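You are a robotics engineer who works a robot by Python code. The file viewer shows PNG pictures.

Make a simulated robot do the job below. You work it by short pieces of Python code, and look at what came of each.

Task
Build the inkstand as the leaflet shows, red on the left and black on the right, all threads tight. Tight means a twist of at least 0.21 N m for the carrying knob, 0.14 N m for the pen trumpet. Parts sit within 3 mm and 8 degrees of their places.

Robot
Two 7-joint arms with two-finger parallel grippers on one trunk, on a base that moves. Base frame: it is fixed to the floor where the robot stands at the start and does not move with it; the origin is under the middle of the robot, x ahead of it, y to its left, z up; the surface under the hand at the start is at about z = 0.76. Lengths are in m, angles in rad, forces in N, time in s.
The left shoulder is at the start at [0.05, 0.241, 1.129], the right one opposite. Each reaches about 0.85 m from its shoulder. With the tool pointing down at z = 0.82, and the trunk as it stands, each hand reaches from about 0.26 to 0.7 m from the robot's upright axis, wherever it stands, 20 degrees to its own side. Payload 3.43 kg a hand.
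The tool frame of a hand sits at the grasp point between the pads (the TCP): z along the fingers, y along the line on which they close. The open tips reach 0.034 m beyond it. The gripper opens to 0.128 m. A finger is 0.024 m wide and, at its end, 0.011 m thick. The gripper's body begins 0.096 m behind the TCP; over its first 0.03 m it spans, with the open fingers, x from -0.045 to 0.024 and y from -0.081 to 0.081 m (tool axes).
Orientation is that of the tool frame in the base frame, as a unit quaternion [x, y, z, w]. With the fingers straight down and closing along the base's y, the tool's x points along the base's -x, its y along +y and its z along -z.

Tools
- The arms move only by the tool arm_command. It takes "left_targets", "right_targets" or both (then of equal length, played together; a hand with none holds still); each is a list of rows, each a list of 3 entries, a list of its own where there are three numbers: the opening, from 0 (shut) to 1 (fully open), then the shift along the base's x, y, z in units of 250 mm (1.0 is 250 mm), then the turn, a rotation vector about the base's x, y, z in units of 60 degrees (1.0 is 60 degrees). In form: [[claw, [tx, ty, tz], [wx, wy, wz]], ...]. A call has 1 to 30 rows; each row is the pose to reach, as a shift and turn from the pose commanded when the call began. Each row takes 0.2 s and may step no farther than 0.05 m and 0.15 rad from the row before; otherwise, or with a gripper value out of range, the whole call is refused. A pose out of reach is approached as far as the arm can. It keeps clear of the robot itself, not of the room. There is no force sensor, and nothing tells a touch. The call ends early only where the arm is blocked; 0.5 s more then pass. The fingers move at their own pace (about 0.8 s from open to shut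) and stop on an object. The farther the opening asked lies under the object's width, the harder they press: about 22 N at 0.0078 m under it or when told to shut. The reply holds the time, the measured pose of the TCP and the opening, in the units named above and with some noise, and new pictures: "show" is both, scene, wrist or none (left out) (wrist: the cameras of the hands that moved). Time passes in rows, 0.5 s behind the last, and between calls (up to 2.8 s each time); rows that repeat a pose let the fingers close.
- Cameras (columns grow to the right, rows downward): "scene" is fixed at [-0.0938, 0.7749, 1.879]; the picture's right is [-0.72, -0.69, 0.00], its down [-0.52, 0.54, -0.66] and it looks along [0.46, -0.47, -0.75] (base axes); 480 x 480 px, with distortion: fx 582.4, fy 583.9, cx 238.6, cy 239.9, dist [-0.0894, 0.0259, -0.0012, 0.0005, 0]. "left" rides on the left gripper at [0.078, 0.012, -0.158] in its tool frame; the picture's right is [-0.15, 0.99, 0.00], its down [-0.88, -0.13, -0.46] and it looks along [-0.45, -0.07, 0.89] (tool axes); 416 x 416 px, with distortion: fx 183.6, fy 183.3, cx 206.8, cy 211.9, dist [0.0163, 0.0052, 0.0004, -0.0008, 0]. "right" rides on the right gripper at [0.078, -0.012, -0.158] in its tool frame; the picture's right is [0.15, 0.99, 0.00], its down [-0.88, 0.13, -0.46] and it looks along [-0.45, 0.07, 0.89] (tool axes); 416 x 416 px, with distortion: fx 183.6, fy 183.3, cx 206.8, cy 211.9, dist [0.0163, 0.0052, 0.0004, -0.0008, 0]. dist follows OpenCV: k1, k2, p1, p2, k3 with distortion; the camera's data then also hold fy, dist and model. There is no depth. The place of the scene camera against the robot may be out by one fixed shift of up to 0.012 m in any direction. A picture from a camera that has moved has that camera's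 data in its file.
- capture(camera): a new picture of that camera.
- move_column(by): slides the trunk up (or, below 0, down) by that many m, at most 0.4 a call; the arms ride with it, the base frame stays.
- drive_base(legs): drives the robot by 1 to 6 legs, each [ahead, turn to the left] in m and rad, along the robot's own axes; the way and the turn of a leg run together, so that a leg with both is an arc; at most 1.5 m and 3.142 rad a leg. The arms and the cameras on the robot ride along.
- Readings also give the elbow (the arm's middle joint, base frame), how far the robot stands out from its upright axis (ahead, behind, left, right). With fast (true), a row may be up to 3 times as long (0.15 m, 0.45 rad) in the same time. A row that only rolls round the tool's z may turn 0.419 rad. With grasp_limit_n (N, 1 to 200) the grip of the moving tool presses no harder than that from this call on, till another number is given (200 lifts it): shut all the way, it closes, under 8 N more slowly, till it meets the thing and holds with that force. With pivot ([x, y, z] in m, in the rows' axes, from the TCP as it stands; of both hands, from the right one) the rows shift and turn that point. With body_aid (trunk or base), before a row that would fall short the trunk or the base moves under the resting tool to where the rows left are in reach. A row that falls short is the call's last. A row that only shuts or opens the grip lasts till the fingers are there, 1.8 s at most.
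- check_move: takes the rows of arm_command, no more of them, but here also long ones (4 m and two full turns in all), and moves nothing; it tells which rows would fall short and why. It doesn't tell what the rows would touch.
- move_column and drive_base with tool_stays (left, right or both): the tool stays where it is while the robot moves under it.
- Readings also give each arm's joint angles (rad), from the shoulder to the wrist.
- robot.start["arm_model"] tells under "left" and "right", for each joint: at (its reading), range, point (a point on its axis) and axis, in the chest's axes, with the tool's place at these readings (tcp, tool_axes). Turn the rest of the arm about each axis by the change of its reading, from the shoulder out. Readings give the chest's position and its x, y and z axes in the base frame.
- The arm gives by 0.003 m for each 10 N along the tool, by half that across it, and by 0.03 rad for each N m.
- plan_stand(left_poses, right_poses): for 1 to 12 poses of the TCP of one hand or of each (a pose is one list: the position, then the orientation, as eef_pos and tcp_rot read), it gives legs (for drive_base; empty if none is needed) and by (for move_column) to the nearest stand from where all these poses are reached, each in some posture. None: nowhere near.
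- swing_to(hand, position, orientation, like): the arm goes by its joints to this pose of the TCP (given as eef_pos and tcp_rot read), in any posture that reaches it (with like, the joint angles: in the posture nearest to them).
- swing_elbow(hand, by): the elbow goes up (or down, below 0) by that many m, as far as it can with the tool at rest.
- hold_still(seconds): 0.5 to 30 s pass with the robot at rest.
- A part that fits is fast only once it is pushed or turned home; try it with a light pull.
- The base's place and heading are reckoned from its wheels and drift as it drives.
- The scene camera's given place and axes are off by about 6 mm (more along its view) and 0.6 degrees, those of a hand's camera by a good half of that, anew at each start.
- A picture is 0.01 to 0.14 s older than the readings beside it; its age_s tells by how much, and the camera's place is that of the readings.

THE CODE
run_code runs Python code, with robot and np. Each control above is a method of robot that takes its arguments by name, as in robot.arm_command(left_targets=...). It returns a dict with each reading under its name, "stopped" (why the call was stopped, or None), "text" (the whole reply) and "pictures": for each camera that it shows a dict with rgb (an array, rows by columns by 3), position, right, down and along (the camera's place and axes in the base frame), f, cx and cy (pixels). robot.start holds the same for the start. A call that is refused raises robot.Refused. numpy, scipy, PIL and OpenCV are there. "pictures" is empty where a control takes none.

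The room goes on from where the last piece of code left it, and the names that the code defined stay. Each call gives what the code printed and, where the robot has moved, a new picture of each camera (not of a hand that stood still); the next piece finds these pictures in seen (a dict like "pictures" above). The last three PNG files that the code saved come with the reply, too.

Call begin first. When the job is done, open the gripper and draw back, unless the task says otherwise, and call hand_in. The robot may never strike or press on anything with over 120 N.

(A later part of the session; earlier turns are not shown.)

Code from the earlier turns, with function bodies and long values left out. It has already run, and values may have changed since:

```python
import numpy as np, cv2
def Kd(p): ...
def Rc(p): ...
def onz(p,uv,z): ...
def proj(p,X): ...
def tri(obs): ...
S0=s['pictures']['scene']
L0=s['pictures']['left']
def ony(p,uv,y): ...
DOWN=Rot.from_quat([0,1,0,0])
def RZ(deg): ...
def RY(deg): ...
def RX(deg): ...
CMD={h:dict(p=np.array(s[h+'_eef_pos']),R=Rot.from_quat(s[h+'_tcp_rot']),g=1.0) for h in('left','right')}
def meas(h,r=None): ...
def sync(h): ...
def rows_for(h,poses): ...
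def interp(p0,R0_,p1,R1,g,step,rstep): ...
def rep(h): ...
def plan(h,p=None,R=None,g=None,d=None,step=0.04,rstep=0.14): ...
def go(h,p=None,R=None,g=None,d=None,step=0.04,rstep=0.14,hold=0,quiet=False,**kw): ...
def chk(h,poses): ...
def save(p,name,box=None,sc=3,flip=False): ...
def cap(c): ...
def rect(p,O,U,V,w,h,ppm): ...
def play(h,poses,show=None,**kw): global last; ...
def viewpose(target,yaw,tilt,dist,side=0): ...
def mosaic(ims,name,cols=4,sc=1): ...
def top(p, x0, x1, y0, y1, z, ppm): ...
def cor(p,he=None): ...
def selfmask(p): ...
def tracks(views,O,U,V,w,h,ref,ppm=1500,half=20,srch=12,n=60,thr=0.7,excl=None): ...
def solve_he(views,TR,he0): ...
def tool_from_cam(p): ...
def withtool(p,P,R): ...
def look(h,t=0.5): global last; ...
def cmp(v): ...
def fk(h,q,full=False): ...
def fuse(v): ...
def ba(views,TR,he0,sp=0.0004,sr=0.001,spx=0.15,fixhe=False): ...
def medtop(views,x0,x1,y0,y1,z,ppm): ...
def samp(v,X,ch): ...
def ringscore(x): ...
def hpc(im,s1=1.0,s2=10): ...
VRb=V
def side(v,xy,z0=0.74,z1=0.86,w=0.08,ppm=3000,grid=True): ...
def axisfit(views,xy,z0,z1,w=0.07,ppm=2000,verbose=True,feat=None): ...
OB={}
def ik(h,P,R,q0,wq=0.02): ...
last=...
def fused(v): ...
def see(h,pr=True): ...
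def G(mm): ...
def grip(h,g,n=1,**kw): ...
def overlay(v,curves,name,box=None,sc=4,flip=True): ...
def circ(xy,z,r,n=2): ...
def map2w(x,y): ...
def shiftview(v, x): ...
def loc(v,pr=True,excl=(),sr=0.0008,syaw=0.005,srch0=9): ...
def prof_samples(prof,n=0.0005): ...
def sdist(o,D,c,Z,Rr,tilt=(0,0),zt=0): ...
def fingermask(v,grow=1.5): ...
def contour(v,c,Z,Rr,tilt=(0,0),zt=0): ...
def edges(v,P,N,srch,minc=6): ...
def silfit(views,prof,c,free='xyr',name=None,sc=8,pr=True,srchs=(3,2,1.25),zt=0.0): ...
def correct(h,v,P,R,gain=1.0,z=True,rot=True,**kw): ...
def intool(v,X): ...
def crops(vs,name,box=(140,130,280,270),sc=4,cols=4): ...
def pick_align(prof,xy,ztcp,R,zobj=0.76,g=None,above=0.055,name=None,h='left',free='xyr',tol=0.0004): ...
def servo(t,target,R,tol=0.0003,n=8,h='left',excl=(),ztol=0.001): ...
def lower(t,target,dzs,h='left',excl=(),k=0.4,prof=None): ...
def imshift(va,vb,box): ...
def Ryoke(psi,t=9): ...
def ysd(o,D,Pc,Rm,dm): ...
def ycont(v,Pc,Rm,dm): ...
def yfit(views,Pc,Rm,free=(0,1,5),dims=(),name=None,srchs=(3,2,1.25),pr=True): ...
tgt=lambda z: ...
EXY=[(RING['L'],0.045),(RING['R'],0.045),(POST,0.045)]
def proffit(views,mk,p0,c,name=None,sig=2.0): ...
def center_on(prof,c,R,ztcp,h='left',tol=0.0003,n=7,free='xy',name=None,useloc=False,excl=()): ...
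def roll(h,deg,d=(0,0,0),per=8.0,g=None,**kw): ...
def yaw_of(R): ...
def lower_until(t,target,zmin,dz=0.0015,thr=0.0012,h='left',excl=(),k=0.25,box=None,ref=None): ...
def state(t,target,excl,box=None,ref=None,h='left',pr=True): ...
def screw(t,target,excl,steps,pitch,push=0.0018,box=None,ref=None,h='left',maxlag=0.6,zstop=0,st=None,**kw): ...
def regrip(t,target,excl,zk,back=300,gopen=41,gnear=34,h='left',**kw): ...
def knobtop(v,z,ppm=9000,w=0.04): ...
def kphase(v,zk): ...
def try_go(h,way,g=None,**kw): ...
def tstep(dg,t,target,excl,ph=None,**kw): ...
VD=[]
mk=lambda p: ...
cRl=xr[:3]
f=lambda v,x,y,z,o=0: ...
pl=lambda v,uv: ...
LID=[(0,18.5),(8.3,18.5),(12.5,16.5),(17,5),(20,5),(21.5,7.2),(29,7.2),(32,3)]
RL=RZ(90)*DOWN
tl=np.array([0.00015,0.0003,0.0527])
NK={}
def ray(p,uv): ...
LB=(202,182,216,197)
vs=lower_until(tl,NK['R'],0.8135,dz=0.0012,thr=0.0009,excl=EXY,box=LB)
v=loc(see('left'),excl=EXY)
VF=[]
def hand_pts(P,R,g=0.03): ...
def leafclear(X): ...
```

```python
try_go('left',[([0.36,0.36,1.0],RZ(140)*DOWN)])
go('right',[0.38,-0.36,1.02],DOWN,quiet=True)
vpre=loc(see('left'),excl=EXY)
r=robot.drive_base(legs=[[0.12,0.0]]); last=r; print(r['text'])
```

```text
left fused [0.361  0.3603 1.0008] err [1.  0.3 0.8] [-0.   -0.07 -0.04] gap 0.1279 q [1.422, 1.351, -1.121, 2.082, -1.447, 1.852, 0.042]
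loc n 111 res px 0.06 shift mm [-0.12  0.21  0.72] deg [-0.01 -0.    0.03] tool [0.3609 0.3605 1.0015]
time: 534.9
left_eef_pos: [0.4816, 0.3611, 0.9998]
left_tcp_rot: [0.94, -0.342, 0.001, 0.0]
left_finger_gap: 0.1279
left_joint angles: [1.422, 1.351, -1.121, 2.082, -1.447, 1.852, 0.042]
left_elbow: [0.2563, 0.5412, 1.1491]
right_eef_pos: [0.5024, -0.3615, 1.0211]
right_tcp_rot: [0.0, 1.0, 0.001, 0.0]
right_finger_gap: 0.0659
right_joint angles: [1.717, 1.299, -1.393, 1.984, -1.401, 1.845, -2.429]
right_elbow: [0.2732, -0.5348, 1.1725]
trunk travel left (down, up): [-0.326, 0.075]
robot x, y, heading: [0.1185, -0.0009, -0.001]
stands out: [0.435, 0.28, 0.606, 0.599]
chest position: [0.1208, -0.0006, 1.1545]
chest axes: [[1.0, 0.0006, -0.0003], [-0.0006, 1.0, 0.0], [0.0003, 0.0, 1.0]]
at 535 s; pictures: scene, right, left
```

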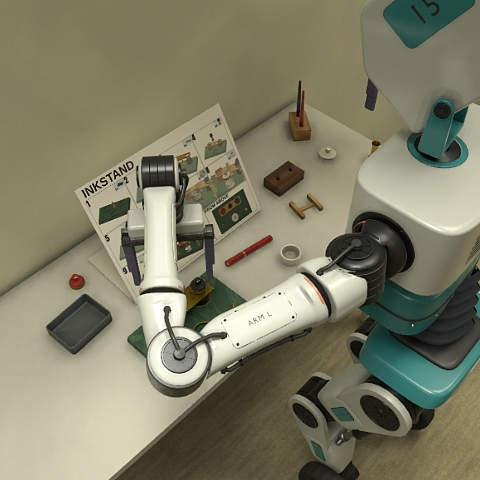

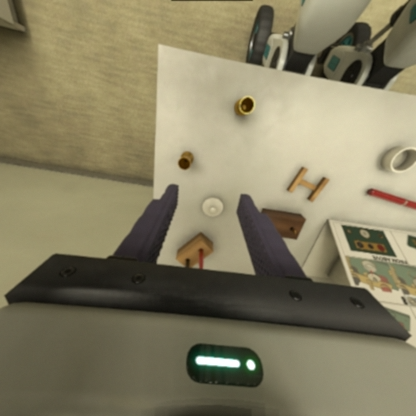

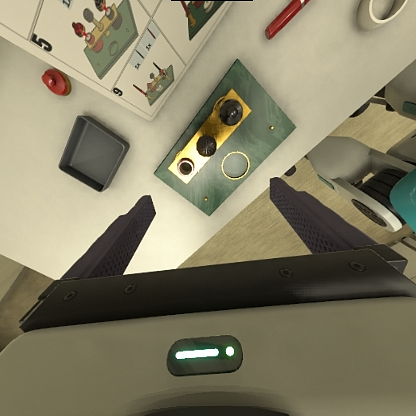

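```python
CHEST=np.array([0.1208,-0.0003,1.129])
for h in CMD: CMD[h]['p']=CMD[h]['p']+[0.1205,0,0]
for P,R in [([0.48,0.36,0.97],RZ(140)*DOWN),([0.48,0.33,0.95],RZ(90)*DOWN),([0.48,0.30,0.95],RZ(180)*DOWN)]:
    try_go('left',[(P,R)]); v=loc(see('left'),excl=EXY,syaw=0.02); print(last['chest position'],last['chest axes'][0])
```

```text
left fused [0.4815 0.3606 0.9708] err [1.5 0.6 0.8] [-0.03 -0.08 -0.06] gap 0.1279 q [1.356, 1.375, -1.152, 2.107, -1.499, 1.77, 0.03]
loc n 99 res px 0.1 shift mm [-0.81 -0.04  0.73] deg [-0.    0.    0.05] tool [0.4807 0.3606 0.9715]
[0.1211, -0.0006, 1.1545] [1.0, 0.0006, 0.0]
left fused [0.4824 0.33   0.9508] err [2.4 0.  0.8] [ 0.   -0.07 -0.22] gap 0.1279 q [1.297, 1.307, -1.148, 2.152, -1.545, 1.74, -0.742]
loc n 87 res px 0.05 shift mm [-1.8   0.64  0.32] deg [0.01 0.   0.06] tool [0.4806 0.3307 0.9512]
[0.1211, -0.0006, 1.1545] [1.0, 0.0006, 0.0]
left fused [0.4812 0.3011 0.951 ] err [1.2 1.1 1. ] [-0.17 -0.28  0.11] gap 0.1279 q [1.272, 1.225, -1.115, 2.183, -1.555, 1.765, 0.939]
loc n 97 res px 0.06 shift mm [-1.17 -0.56  0.24] deg [0.   0.01 0.05] tool [0.48   0.3005 0.9512]
[0.1211, -0.0006, 1.1545] [1.0, 0.0006, 0.0]
at 541 s; pictures: scene, left
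```

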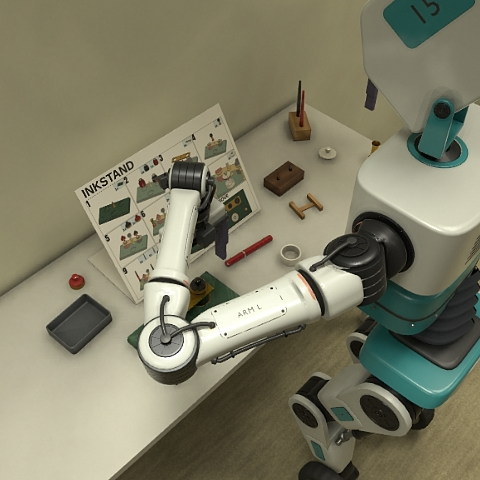

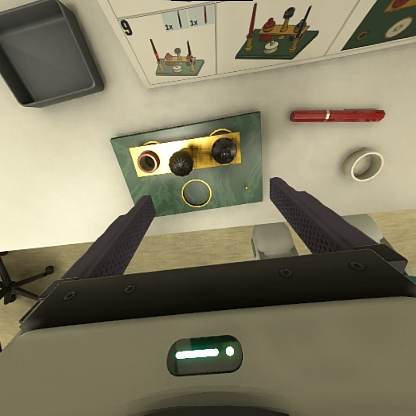

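```python
RR=RZ(140)*RY(37)*DOWN; tg=np.array([-0.0055,0,0.028])
PR=np.r_[cRl[:2],0.785]-RR.apply(tg); zt_=RR.apply([0,0,1]); print(PR,zt_,RR.apply([1,0,0]))
way=[([0.52,0.50,0.96],RZ(140)*DOWN),([0.62,0.53,0.93],RR),(PR-zt_*0.07,RR)]
p0,R0_=CMD['left']['p'],CMD['left']['R']
for P,R in way+[(PR,RR)]:
    print([round(leafclear(hand_pts(a,b)),3) for a,b,_ in interp(p0,R0_,np.array(P),R,1,0.04,0.14)]); p0,R0_=np.array(P),R
ok=try_go('left',way,g=G(30),step=0.03)
v=see('left'); x=silfit([v],LID,cRl,'xy','a.png'); print(last['left_elbow'])
```

```text
[0.755  0.4448 0.8107] [ 0.461  -0.3868 -0.7986] [ 0.6118 -0.5134  0.6018]
[np.float64(0.173), np.float64(0.166), np.float64(0.163), np.float64(0.166), np.float64(0.175), np.float64(0.188)]
[np.float64(0.172), np.float64(0.156), np.float64(0.143), np.float64(0.132), np.float64(0.124)]
[np.float64(0.098), np.float64(0.079), np.float64(0.064), np.float64(0.05)]
[np.float64(0.036), np.float64(0.023)]
left fused [0.7245 0.4724 0.8665] err [ 1.7  0.5 -0.1] [ 0.28 -0.03  0.05] gap 0.03 q [1.162, 1.077, -1.234, 0.972, -1.178, 1.038, -1.009]
fit c [0.7644 0.4373 0.76  ] dr mm 0.0 tilt deg [0. 0.] res 0.13 n 56
[0.322, 0.505, 1.0966]
at 546 s; pictures: scene, left, a.png
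```

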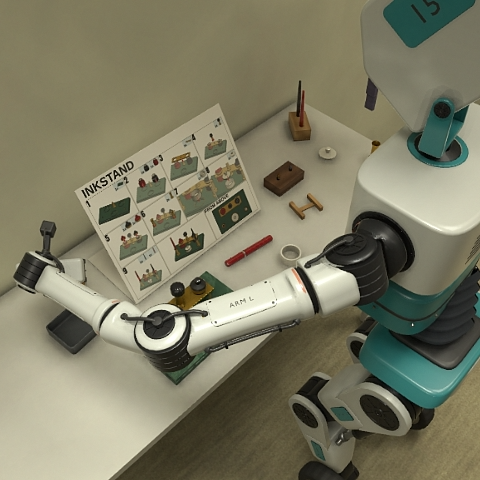

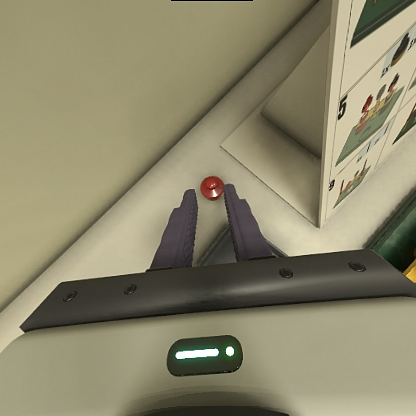

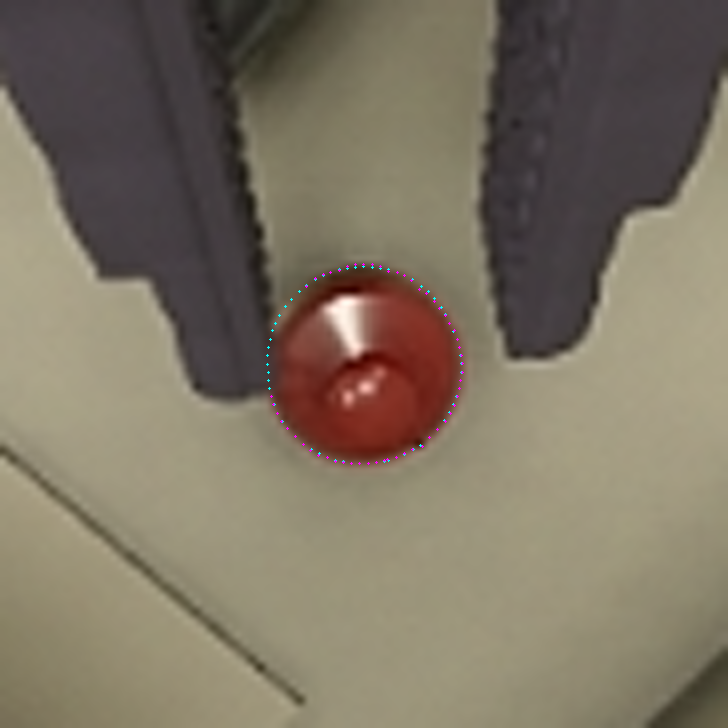

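```python
def approach(h,prof,c,off,R,back,n=4,tol=0.0005,name=None,zfix=None):
    # TCP goal = object's foot + off - back along the tool's z
    for i in range(n):
        v=see(h,False); x=silfit([v],prof,c,'xy',name,pr=False); c=x[:3]
        e=v['tool'][0]-(c+off-R.apply([0,0,back])); print('  e mm',np.round(e*1000,2),'c',c)
        if np.abs(e).max()<tol or i==n-1: break
        go(h,d=-e*np.where(np.abs(e)>0.0015,0.9,0.5),step=0.01,quiet=True)
    return v,c
offR=np.array([0,0,0.0265])-RR.apply(tg)
v,c=approach('left',LID,x[:3],offR,RR,0.025,n=3,tol=0.001)
go('left',d=zt_*0.025,step=0.008,quiet=True)
v,c=approach('left',LID,c,offR,RR,0.0,n=4,name='a.png')
```

```text
e mm [-18.85  17.49  34.39] c [0.7643 0.4373 0.76  ]
  e mm [-2.21  1.62  4.26] c [0.7644 0.4368 0.76  ]
  e mm [-0.26 -0.09  0.34] c [0.7643 0.4372 0.76  ]
  e mm [ 0.31 -0.43  1.44] c [0.7644 0.4367 0.76  ]
  e mm [0.01 0.98 0.08] c [0.7645 0.437  0.76  ]
  e mm [0.7  0.11 0.09] c [0.7641 0.4368 0.76  ]
  e mm [-0.45 -0.64  0.42] c [0.7641 0.4365 0.76  ]
at 554 s; pictures: scene, left, a.png
```

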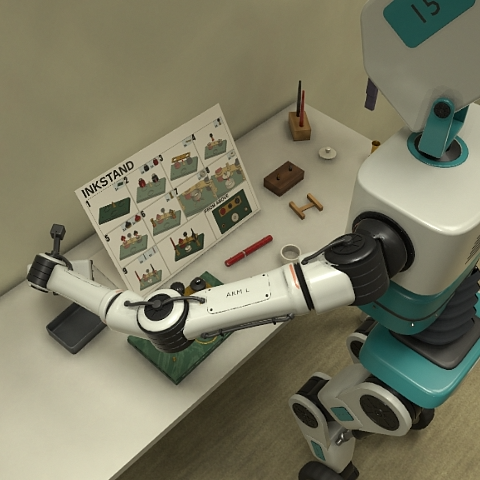

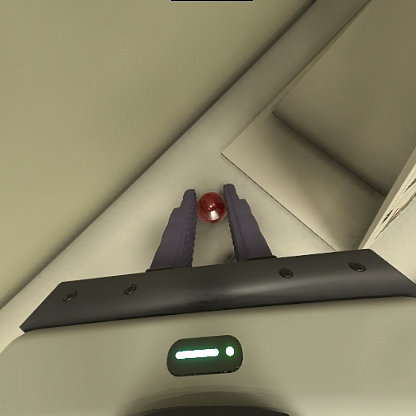

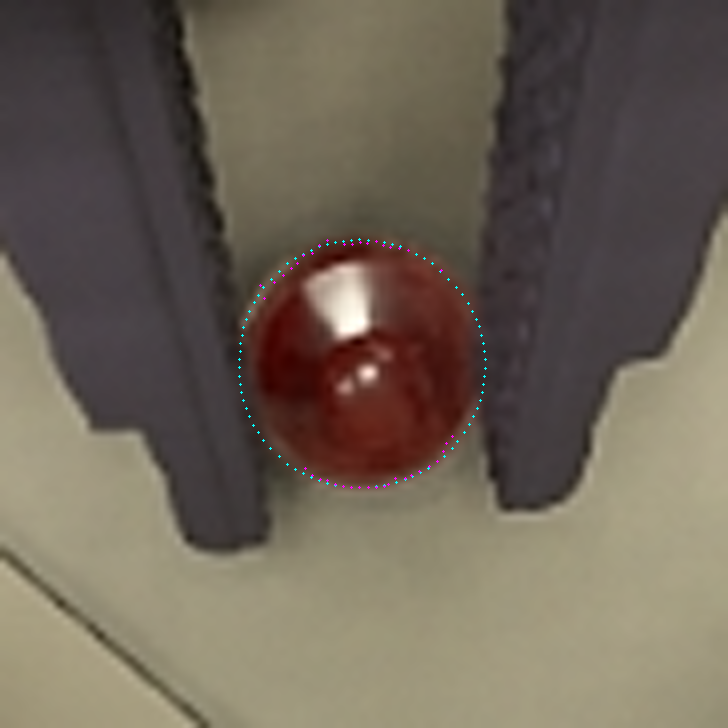

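```python
grip('left',G(20)); grip('left',0)
v1=see('left'); x=silfit([v1],LID,c,'xy'); t0=intool(v1,x[:3]); print(t0*1000)
go('left',d=[0,0,0.012],step=0.004,quiet=True)
go('left',d=-zt_*0.05,step=0.012,quiet=True)
v2=see('left'); P,R=v2['tool']; x=silfit([v2],LID,P+R.apply(t0),'xy'); print(intool(v2,x[:3])*1000)
crops([v,v1,v2],'a.png',box=(180,175,240,235),sc=9)
```

```text
gap 0.02
gap 0.0136
left fused [0.754  0.4436 0.8129] err [ 1.2 -1.1  1.9] [-0.16 -0.4  -0.01] gap 0.0136 q [1.105, 0.902, -1.225, 0.782, -1.168, 0.969, -1.094]
fit c [0.7629 0.4343 0.76  ] dr mm 0.0 tilt deg [0. 0.] res 0.16 n 16
[-21.9666   1.495   49.8135]
left fused [0.7318 0.4636 0.8648] err [ 2.1 -0.4  1.9] [-0.04 -0.39 -0.01] gap 0.0136 q [1.154, 1.054, -1.22, 0.963, -1.189, 1.028, -1.002]
fit c [0.7407 0.4542 0.8119] dr mm 0.0 tilt deg [0. 0.] res 0.27 n 18
[-21.8643   1.7547  49.8903]
at 559 s; pictures: scene, left, a.png
```

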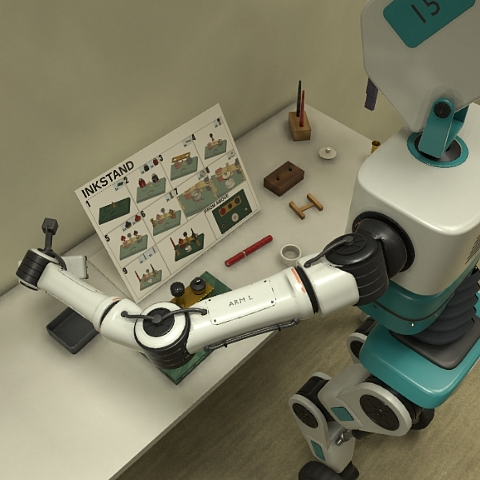

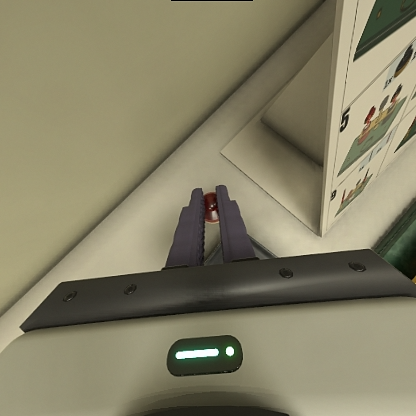

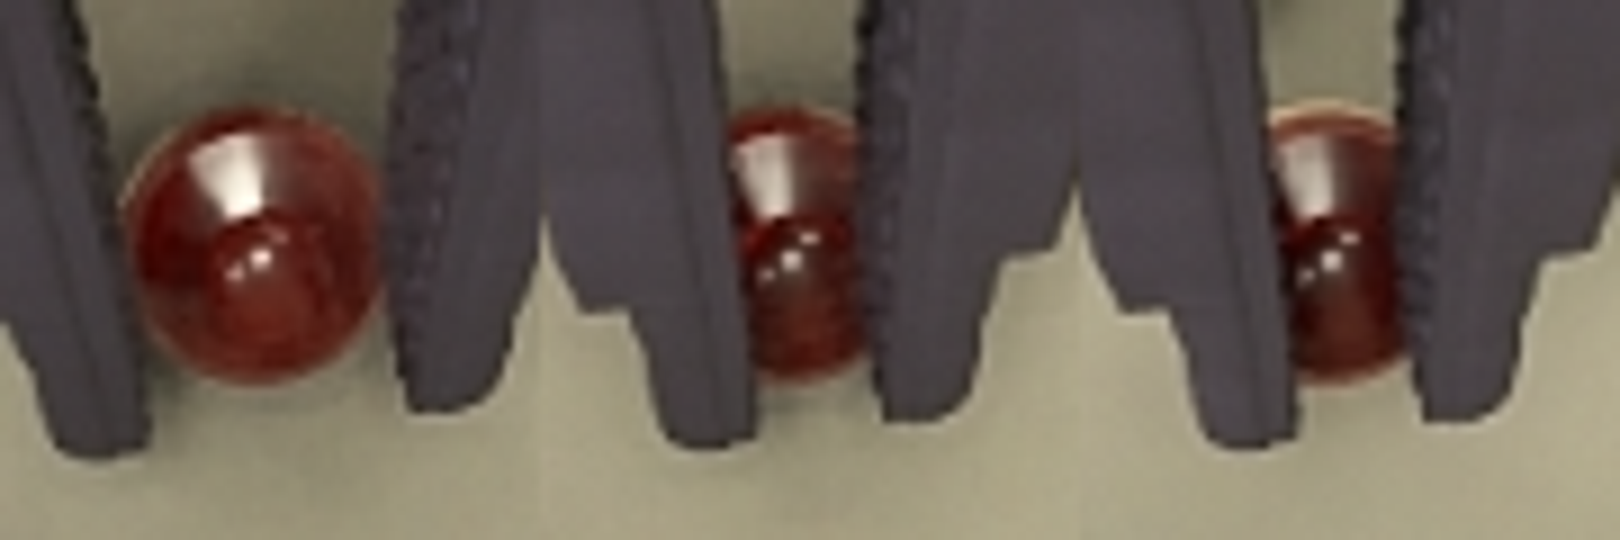

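```python
zc=0.8110
H3=np.array([0.53,0.53])
Pp=np.r_[H3+offR[:2],zc]
try_go('left',[([0.66,0.52,0.90],RR),(Pp+[0,0,0.07],RR),(Pp+[0,0,0.006],RR)],step=0.02)
v=see('left')
go('left',d=[0,0,0.8129-v['tool'][0][2]],step=0.002,quiet=True); v=see('left')
grip('left',G(22)); grip('left',G(34))
go('left',d=[0,0,0.06],step=0.012,quiet=True)
v=see('left'); x=silfit([v],LID,np.r_[H3,0.76],'xy','a.png')
```

```text
left fused [0.5219 0.5383 0.818 ] err [1.5 0.3 1. ] [ 0.27 -0.04  0.1 ] gap 0.0136 q [0.829, 1.667, -1.388, 1.473, -0.668, 0.756, -1.426]
left fused [0.5224 0.5382 0.8132] err [1.9 0.2 1.4] [ 0.31 -0.02  0.07] gap 0.0136 q [0.824, 1.658, -1.395, 1.464, -0.66, 0.749, -1.438]
gap 0.0223
gap 0.0335
left fused [0.522  0.5381 0.8723] err [1.6 0.1 0.5] [ 0.22 -0.02  0.05] gap 0.0335 q [0.852, 1.747, -1.278, 1.541, -0.752, 0.853, -1.293]
fit c [0.5308 0.5307 0.76  ] dr mm 0.0 tilt deg [0. 0.] res 0.2 n 58
at 568 s; pictures: scene, left, a.png
```

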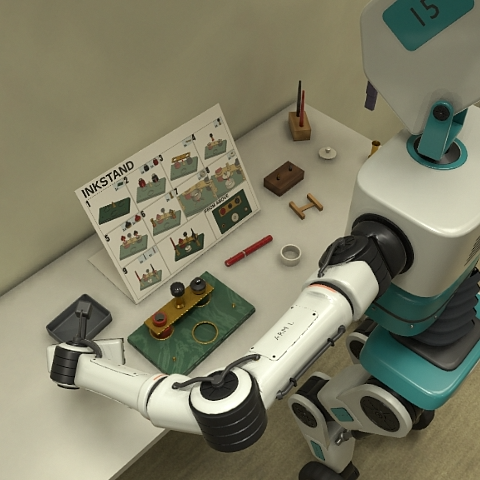

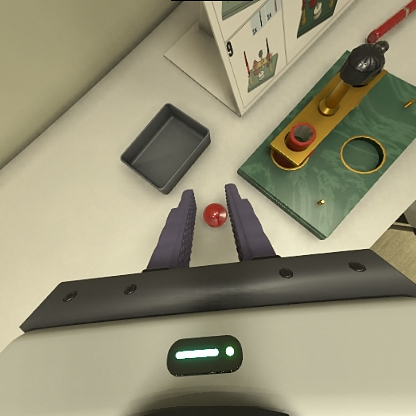

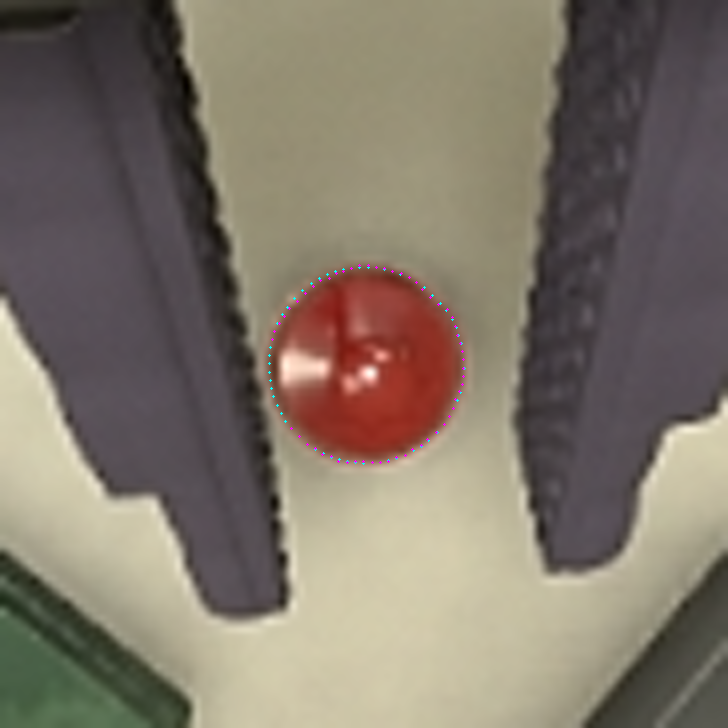

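```python
cRl=x[:3]
try_go('left',[([0.54,0.50,0.98],RZ(110)*DOWN),([0.56,0.40,0.98],RZ(100)*DOWN)])
last=robot.drive_base(legs=[[-0.12,0.0]]); print(last['stopped'],last['chest position'],last['chest axes'],last['robot x, y, heading'])
CHEST=np.array([0.0004,0.0,1.129])
for h in CMD:
    CMD[h]['p']=CMD[h]['p']-[0.1205,0,0]; rep(h)
for P,R in [([0.47,0.36,0.97],RZ(140)*DOWN),([0.48,0.33,0.95],RZ(90)*DOWN),([0.48,0.30,0.95],RZ(30)*DOWN)]:
    try_go('left',[(P,R)],g=1); v=loc(see('left'),excl=EXY,syaw=0.02); print(last['chest position'],last['chest axes'][0])
```

```text
None [0.0005, 0.0008, 1.1518] [[1.0, 0.0003, 0.0003], [-0.0003, 1.0, 0.0], [-0.0003, 0.0, 1.0]] [-0.0022, 0.0019, -0.002]
left p [0.4402 0.4006 0.9813] err mm [0.7 0.6 1.3] rot err deg [-0.16 -0.01 -0.18] gap 0.0335 q [1.22, 1.166, -0.915, 1.73, -1.656, 1.916, -0.897] t 572.1
right p [ 0.3828 -0.3605  1.0214] err mm [ 2.8 -0.5  1.4] rot err deg [ 0.11  0.   -0.11] gap 0.0659 q [1.723, 1.297, -1.389, 1.981, -1.396, 1.852, -2.429] t 572.1
left fused [0.4708 0.3609 0.9705] err [0.8 0.9 0.5] [-0.38 -0.08 -0.4 ] gap 0.1282 q [1.309, 1.047, -1.058, 1.667, -1.672, 1.861, -0.134]
loc n 105 res px 0.08 shift mm [ 0.33 -0.12  0.32] deg [-0.01  0.    0.04] tool [0.4711 0.3608 0.9709]
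[0.0006, 0.0015, 1.1566] [1.0, 0.0003, 0.0]
left fused [0.4809 0.3312 0.9512] err [0.9 1.2 1.2] [-0.09 -0.02 -0.35] gap 0.1282 q [1.299, 0.976, -1.101, 1.665, -1.702, 1.824, -0.941]
loc n 90 res px 0.08 shift mm [ 0.23 -0.67 -0.06] deg [0.   0.   0.01] tool [0.4812 0.3305 0.9511]
[0.0006, 0.0015, 1.1566] [1.0, 0.0003, 0.0]
left fused [0.4803 0.3009 0.9516] err [0.3 0.9 1.6] [-0.12 -0.07 -0.03] gap 0.1282 q [1.325, 0.923, -1.134, 1.689, -1.693, 1.82, -1.901]
loc n 101 res px 0.05 shift mm [ 0.61 -0.34 -0.08] deg [-0.01  0.   -0.12] tool [0.4809 0.3006 0.9515]
[0.0006, 0.0015, 1.1566] [1.0, 0.0003, 0.0]
at 579 s; pictures: scene, right, left
```

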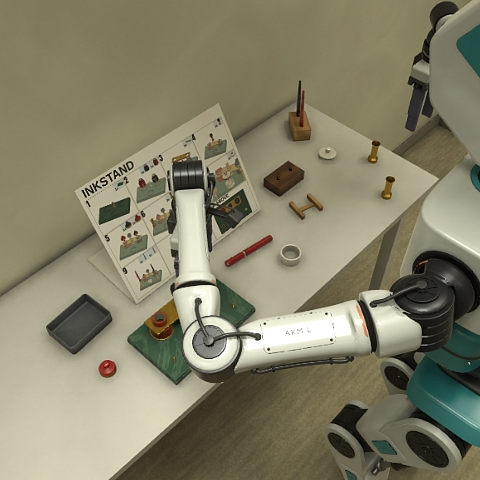

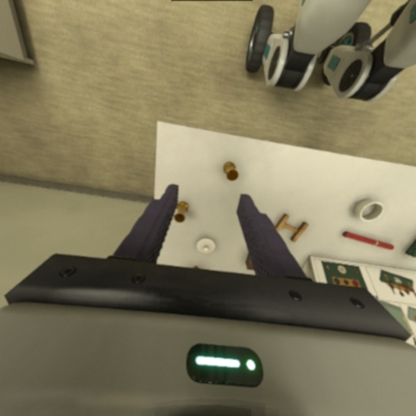

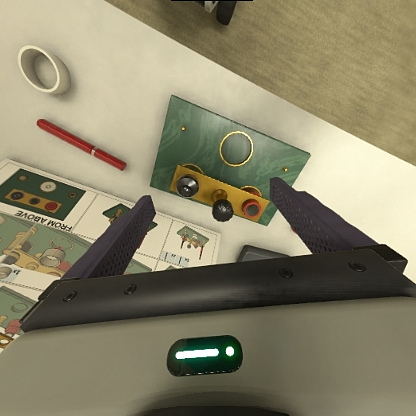

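```python
try_go('left',[([0.52,0.53,0.95],RL),(np.r_[cRl[:2],0.87],RL)],g=G(34))
v,x=center_on(LID,cRl,RL,0.87,n=2,tol=0.001)
go('left',d=[0,0,-0.05],step=0.012,quiet=True)
v,x=center_on(LID,x[:3],RL,0.8122,name='a.png',tol=0.0004,n=6); tpre=intool(v,x[:3]); print(tpre*1000)
grip('left',G(20)); grip('left',0)
v=see('left'); t0=np.array([tpre[0],0.0002,v['tool'][0][2]-0.76])
go('left',d=[0,0,0.02],step=0.008,quiet=True); go('left',d=[0,0,0.09],step=0.025,quiet=True)
v2=see('left'); P,R=v2['tool']; x=silfit([v2],LID,P+R.apply(t0),'xy','b.png'); t1=intool(v2,x[:3]); print('in tool',t1*1000)
```

```text
centre e mm [2.08 0.66 1.08] rot [-0.25 -0.12 -0.09]
  centre e mm [0.5  0.59 1.26] rot [-0.21 -0.14 -0.05]
  centre e mm [1.63 0.86 8.5 ] rot [-0.29 -0.2  -0.08]
  centre e mm [0.36 0.21 0.96] rot [-0.22 -0.16 -0.07]
  centre e mm [0.43 0.23 0.96] rot [-0.21 -0.16 -0.06]
  centre e mm [0.44 0.16 0.96] rot [-0.22 -0.16 -0.07]
  centre e mm [-0.4  -0.57  0.1 ] rot [-0.22 -0.16 -0.08]
  centre e mm [-0.3  -0.62  0.09] rot [-0.22 -0.16 -0.08]
[-0.8205 -0.1489 52.2925]
gap 0.0198
gap 0.0135
left fused [0.5294 0.5304 0.8124] err [2.2 0.5 1.6] [-0.19 -0.21 -0.19] gap 0.0135 q [1.14, 0.939, -1.131, 0.88, -1.813, 1.473, -1.679]
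left fused [0.5287 0.5302 0.9217] err [1.5 0.3 0.9] [-0.21 -0.17 -0.18] gap 0.0135 q [1.332, 0.991, -1.107, 0.97, -1.824, 1.707, -1.644]
fit c [0.5286 0.5303 0.8693] dr mm 0.0 tilt deg [0. 0.] res 0.11 n 41
in tool [-0.2844  0.2887 52.3578]
at 595 s; pictures: scene, left, a.png, b.png
```

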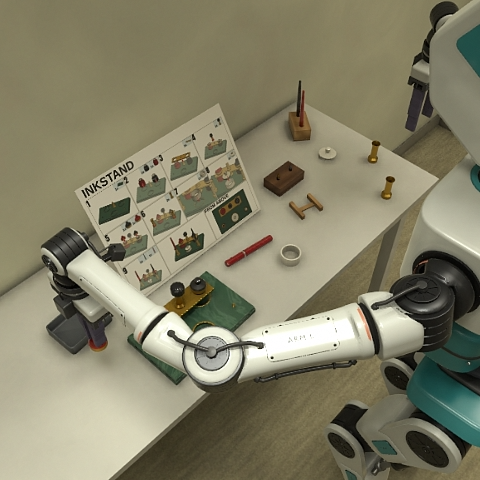

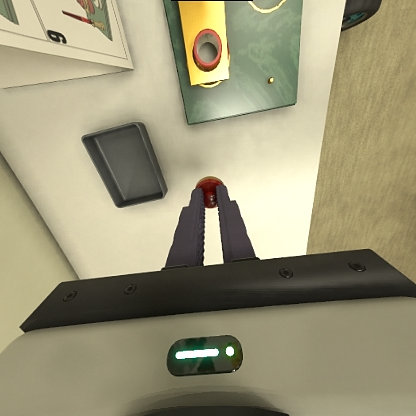

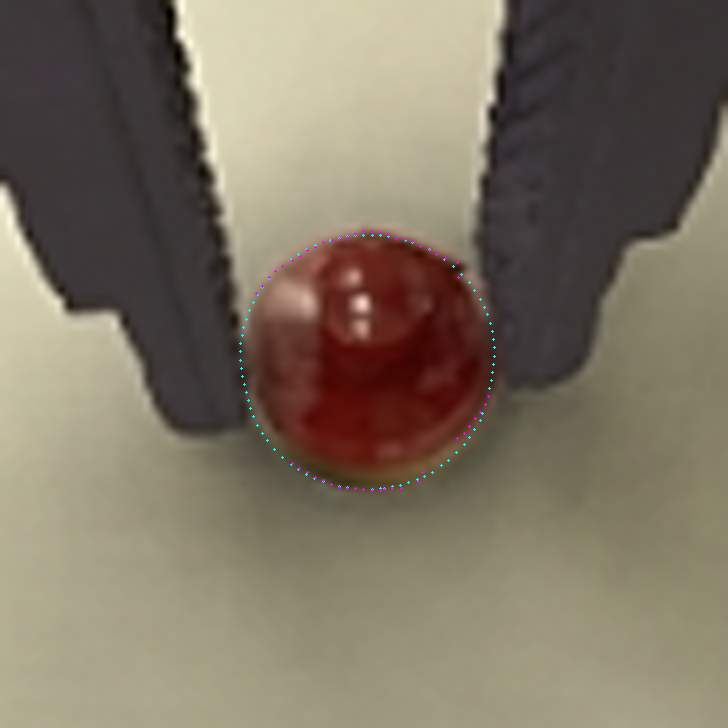

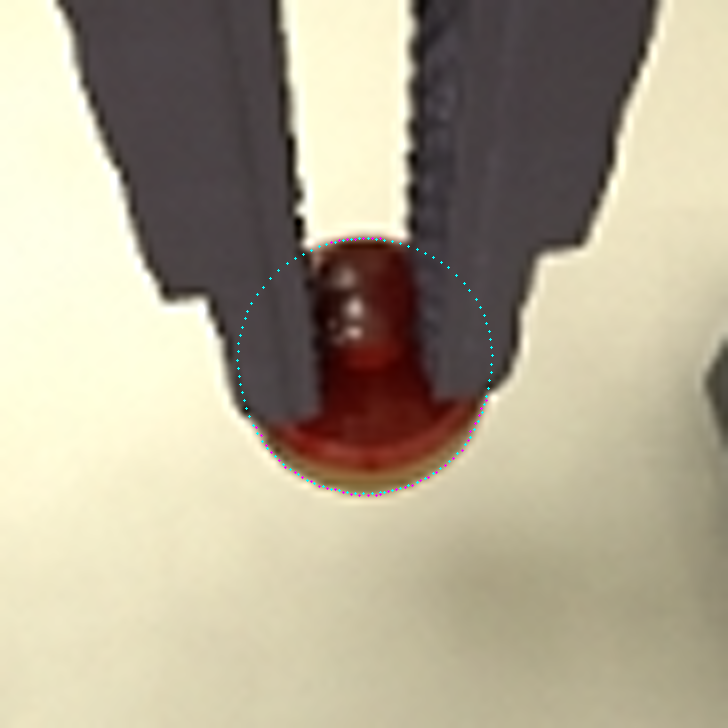

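```python
tl=np.array([-0.0004,0.00025,0.0524])
try_go('left',[(np.r_[NK['L'],0.92],RL),(np.r_[NK['L'],0.895],RL)],step=0.02)
v=servo(tl,np.r_[NK['L'],0.8285],RL,excl=EXY,tol=0.00035,n=8)
vs=lower_until(tl,NK['L'],0.8155,dz=0.0012,thr=0.0009,excl=EXY,box=LB)
crops([v]+vs[-2:],'a.png',box=(175,150,245,220),sc=8)
```

```text
servo e mm [ 2.65  1.01 15.9 ] rot [-0.2  -0.15 -0.12]
  servo e mm [0.38 0.77 0.96] rot [-0.25 -0.15 -0.12]
  servo e mm [-0.53  0.06  0.98] rot [-0.22 -0.22 -0.13]
  servo e mm [-0.4  -0.05  1.04] rot [-0.17 -0.18 -0.15]
  servo e mm [ 0.25 -0.67 -0.31] rot [-0.18 -0.18 -0.14]
  servo e mm [ 0.3   0.87 -0.25] rot [-0.23 -0.22 -0.1 ]
  servo e mm [-0.43  0.14  0.67] rot [-0.17 -0.17 -0.11]
  servo e mm [ 0.26 -0.6  -0.49] rot [-0.2  -0.21 -0.13]
  z 0.8268 xy e [ 0.25 -0.52] tool-cmd [2.5 0.3 1.4] [-0.22 -0.18 -0.14] gap 0.0135 slip [-0.05  0.08  1.  ]
  z 0.8258 xy e [-0.29  0.19] tool-cmd [2.  0.9 1.6] [-0.23 -0.21 -0.12] gap 0.0135 slip [-0.05  0.08  1.  ]
  z 0.8247 xy e [-0.31  0.22] tool-cmd [1.9 0.9 1.8] [-0.2  -0.25 -0.12] gap 0.0135 slip [-0.04  0.08  1.  ]
  z 0.823 xy e [-0.3   0.14] tool-cmd [1.9 0.9 1.2] [-0.16 -0.19 -0.12] gap 0.0135 slip [-0.03  0.07  1.  ]
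  z 0.8217 xy e [-0.23  0.08] tool-cmd [1.9 0.9 1.2] [-0.2  -0.12 -0.15] gap 0.0135 slip [-0.05  0.08  1.  ]
  z 0.8208 xy e [0.45 0.71] tool-cmd [2.6 1.5 1.4] [-0.18 -0.14 -0.11] gap 0.0135 slip [-0.04  0.08  0.99]
  z 0.8197 xy e [0.35 0.74] tool-cmd [2.5 1.7 1.5] [-0.17 -0.22 -0.08] gap 0.0135 slip [-0.05  0.08  1.  ]
  z 0.8187 xy e [ 0.46 -0.62] tool-cmd [2.7 0.6 1.7] [-0.17 -0.2  -0.1 ] gap 0.0135 slip [-0.05  0.07  1.  ]
  z 0.8183 xy e [ 0.47 -0.35] tool-cmd [2.9 0.7 2.6] [-0.15 -0.16 -0.08] gap 0.0135 slip [-0.04  0.07  0.99]
contact
at 614 s; pictures: scene, left, a.png
```

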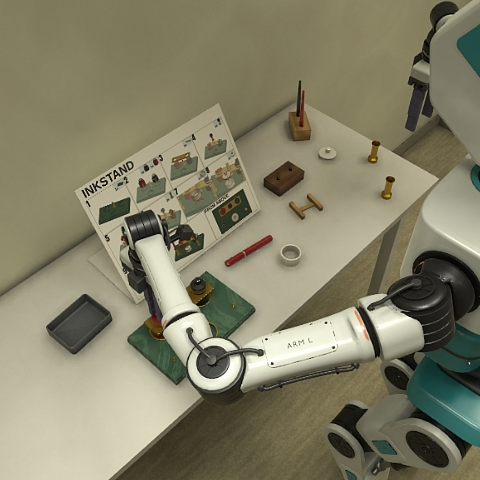

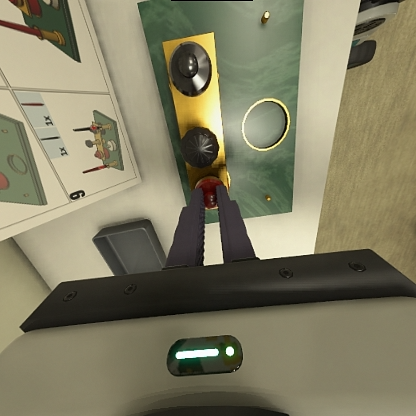

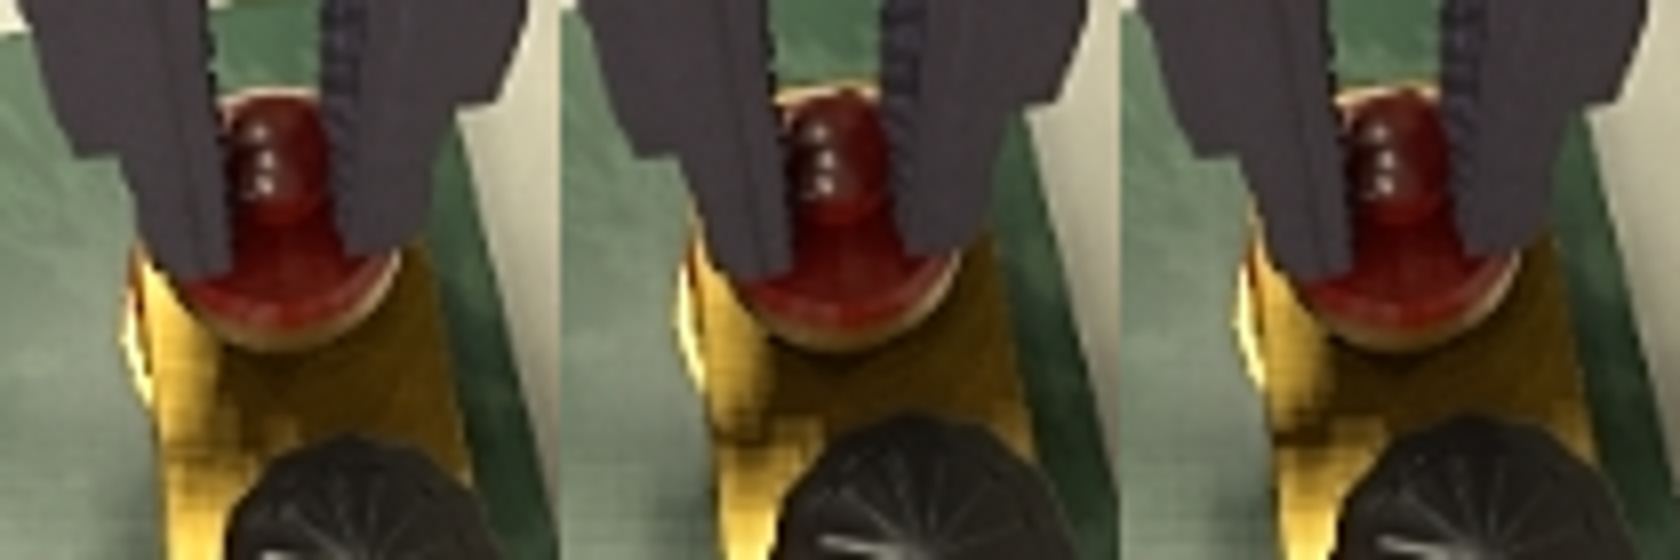

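```python
go('left',d=[0,0,0.001],quiet=True)
grip('left',G(30))
go('left',d=[0,0,0.08],step=0.015,quiet=True)
v=loc(see('left'),excl=EXY)
for k in 'LR': x=silfit([v],LID,np.r_[NK[k],0.8183],'xy')
try_go('left',[([0.43,0.40,1.0],RZ(60)*DOWN)])
sync('right')
TRU=[(0,13),(7,13),(11,8.3),(52,8.3),(61,11.7),(62,11.7)]
try_go('right',[([0.47,-0.33,0.90],RY(-30)*DOWN)],g=1); vt1=see('right')
try_go('right',[([0.45,-0.34,0.90],RZ(-50)*RY(-20)*DOWN)]); vt2=see('right')
try_go('right',[(np.r_[OB['t1'],0.88],DOWN)],g=G(44)); vt3=see('right')
for u in VRb:
    u.setdefault('rd',{'right_finger_gap':0.128})
mkT=lambda p:[(0,p[0]),(p[1],p[0]),(p[2],p[3]),(p[4],p[3]),(p[5]-1,p[6]),(p[5],p[6])]
c1,TRU1=proffit([vt2,vt3,VRb[0],VRb[4],VRb[13]],mkT,[13,7,11,8.3,52,62,11.7],np.r_[OB['t1'],0.76])
c2,TRU2=proffit([vt1,vt2,vt3,VRb[0],VRb[4],VRb[5]],mkT,[13,7,11,8.3,52,62,11.7],np.r_[OB['t2'],0.76])
x=silfit([vt2,vt3],TRU1,c1,'xy','a.png')
```

```text
gap 0.0296
left fused [0.5112 0.3907 0.9505] err [2.1 1.3 1.4] [-0.09 -0.22 -0.1 ] gap 0.0296 q [1.307, 0.976, -1.077, 1.443, -1.756, 1.815, -1.166]
loc n 99 res px 0.07 shift mm [ 0.54 -0.59  0.41] deg [-0.01  0.   -0.08] tool [0.5118 0.3901 0.9509]
fit c [0.5121 0.3901 0.8183] dr mm 0.0 tilt deg [0. 0.] res 0.24 n 61
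fit c [0.5124 0.2736 0.8183] dr mm 0.0 tilt deg [0. 0.] res 0.11 n 89
right fused [ 0.4699 -0.3297  0.9012] err [-0.1  0.3  1.2] [0.09 0.1  0.2 ] gap 0.1278 q [1.379, 1.346, -1.543, 2.173, -2.114, 1.129, -2.196]
right fused [ 0.4492 -0.3402  0.9011] err [-0.8 -0.2  1.1] [-0.13  0.03 -0.14] gap 0.1278 q [1.384, 1.105, -1.466, 2.051, -2.012, 1.642, -1.333]
right fused [ 0.3921 -0.3122  0.8801] err [-1.2 -0.7  0.1] [ 0.12 -0.13  0.17] gap 0.0442 q [1.346, 1.204, -1.443, 2.049, -1.681, 1.531, -2.304]
c [ 0.3929 -0.3115  0.76  ] p [13.9  9.2 11.5  8.4 51.  61.8 11.1] res 0.24635392426818925
c [ 0.5026 -0.4062  0.76  ] p [13.6 10.9 11.   8.3 54.5 62.5 11.2] res 0.3185105096955715
fit c [ 0.3927 -0.3115  0.76  ] dr mm 0.0 tilt deg [0. 0.] res 0.34 n 176
at 625 s; pictures: scene, right, left, a.png
```

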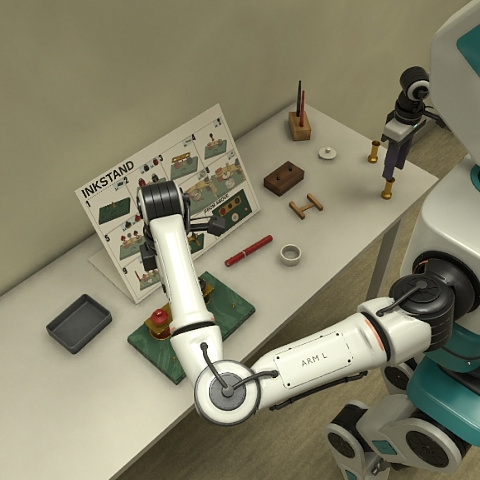

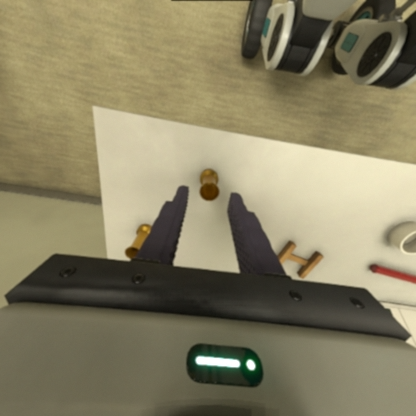

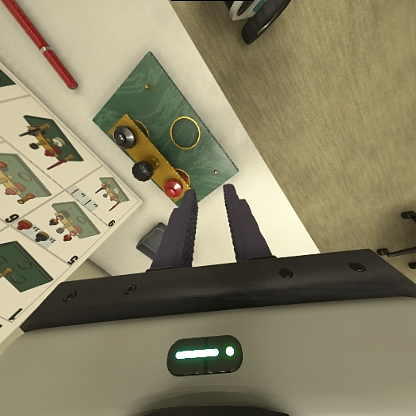

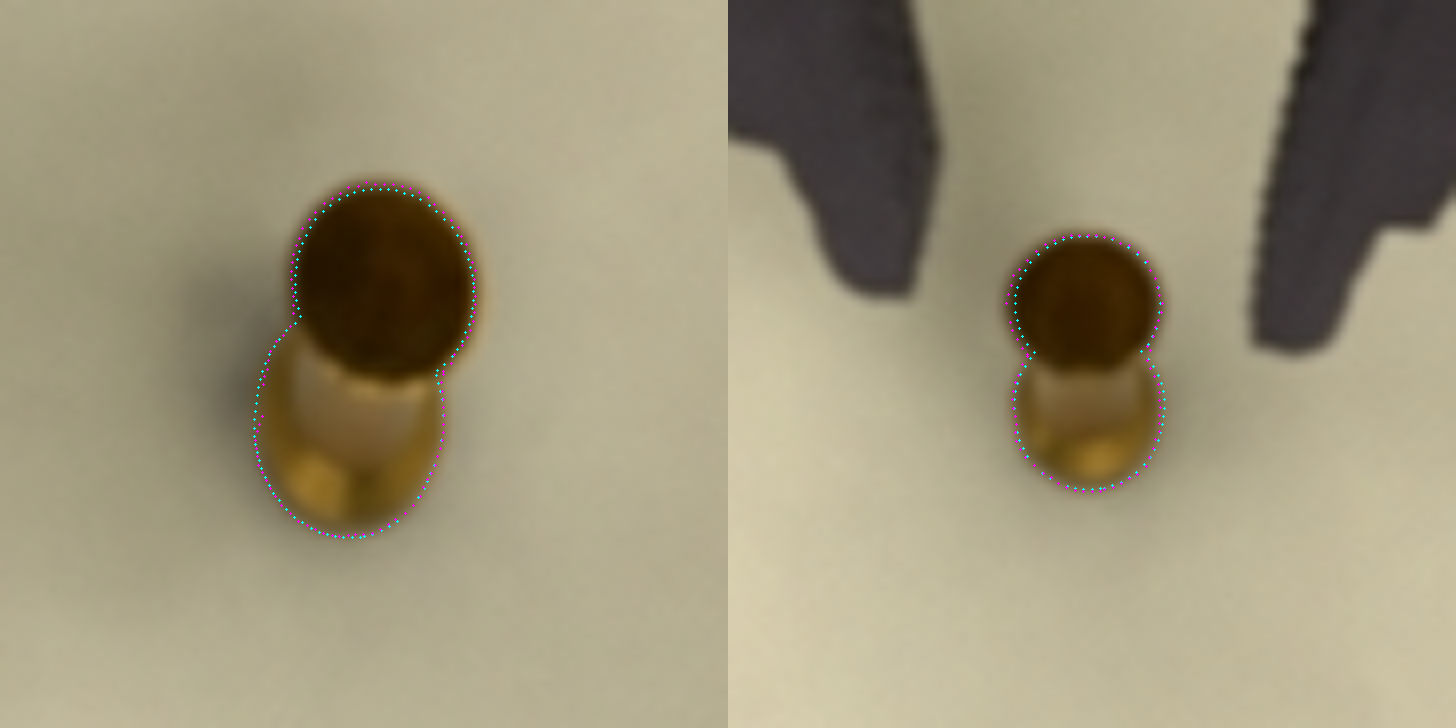

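```python
TRU=[(0,13.3),(7,13.3),(11,8.4),(52,8.4),(61,11.5),(62,11.5)]
def rgrip_trumpet(c):
    go('right',np.r_[c[:2],0.87],DOWN,g=G(44),quiet=True,step=0.03); v=see('right'); correct('right',v,np.r_[c[:2],0.87],DOWN,gain=0.8)
    go('right',d=[0,0,-0.065],step=0.012,quiet=True); v=see('right'); x=silfit([v],TRU,c,'xy'); 
    correct('right',v,np.r_[(x[:2]+c[:2])/2,0.7968],DOWN,gain=0.95,step=0.004,rot=False); v=see('right'); x=silfit([v],TRU,c,'xy'); print(intool(v,x[:3])*1000)
    grip('right',G(32)); grip('right',0,grasp_limit_n=12); v1=see('right'); zc=CMD['right']['p'][2]
    go('right',d=[0,0,0.015],step=0.005,quiet=True); go('right',d=[0,0,0.075],step=0.015,quiet=True); v2=see('right')
    crops([v,v1,v2],'a.png',box=(170,170,250,260),sc=6)
    return v1['tool'][0][2]
zg=rgrip_trumpet(c1)
```

```text
right fused [ 0.3923 -0.3121  0.8715] err [-0.6 -0.5  1.5] [ 0.12 -0.09  0.11] gap 0.0442 q [1.326, 1.203, -1.452, 2.044, -1.698, 1.51, -2.304]
right fused [ 0.3923 -0.3109  0.8043] err [-1.   0.2  0.5] [-0.11  0.12  0.32] gap 0.0442 q [1.267, 1.155, -1.6, 1.979, -1.81, 1.344, -2.293]
fit c [ 0.3929 -0.3107  0.76  ] dr mm 0.0 tilt deg [0. 0.] res 0.34 n 88
right fused [ 0.3919 -0.3112  0.7964] err [-2.   0.1 -0.3] [-0.16  0.14  0.28] gap 0.0442 q [1.253, 1.15, -1.607, 1.969, -1.822, 1.33, -2.293]
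fit c [ 0.3921 -0.3112  0.76  ] dr mm 0.0 tilt deg [0. 0.] res 0.34 n 95
[-0.3391  0.083  36.3943]
gap 0.032
gap 0.0271
right fused [ 0.3919 -0.3112  0.7964] err [-2.   0.1 -0.3] [-0.15  0.14  0.28] gap 0.0271 q [1.253, 1.15, -1.607, 1.969, -1.822, 1.33, -2.293]
right fused [ 0.3933 -0.3118  0.8874] err [-0.6 -0.5  0.7] [-0.09  0.13  0.3 ] gap 0.027 q [1.4, 1.197, -1.485, 2.046, -1.66, 1.538, -2.299]
at 635 s; pictures: scene, right, a.png
```

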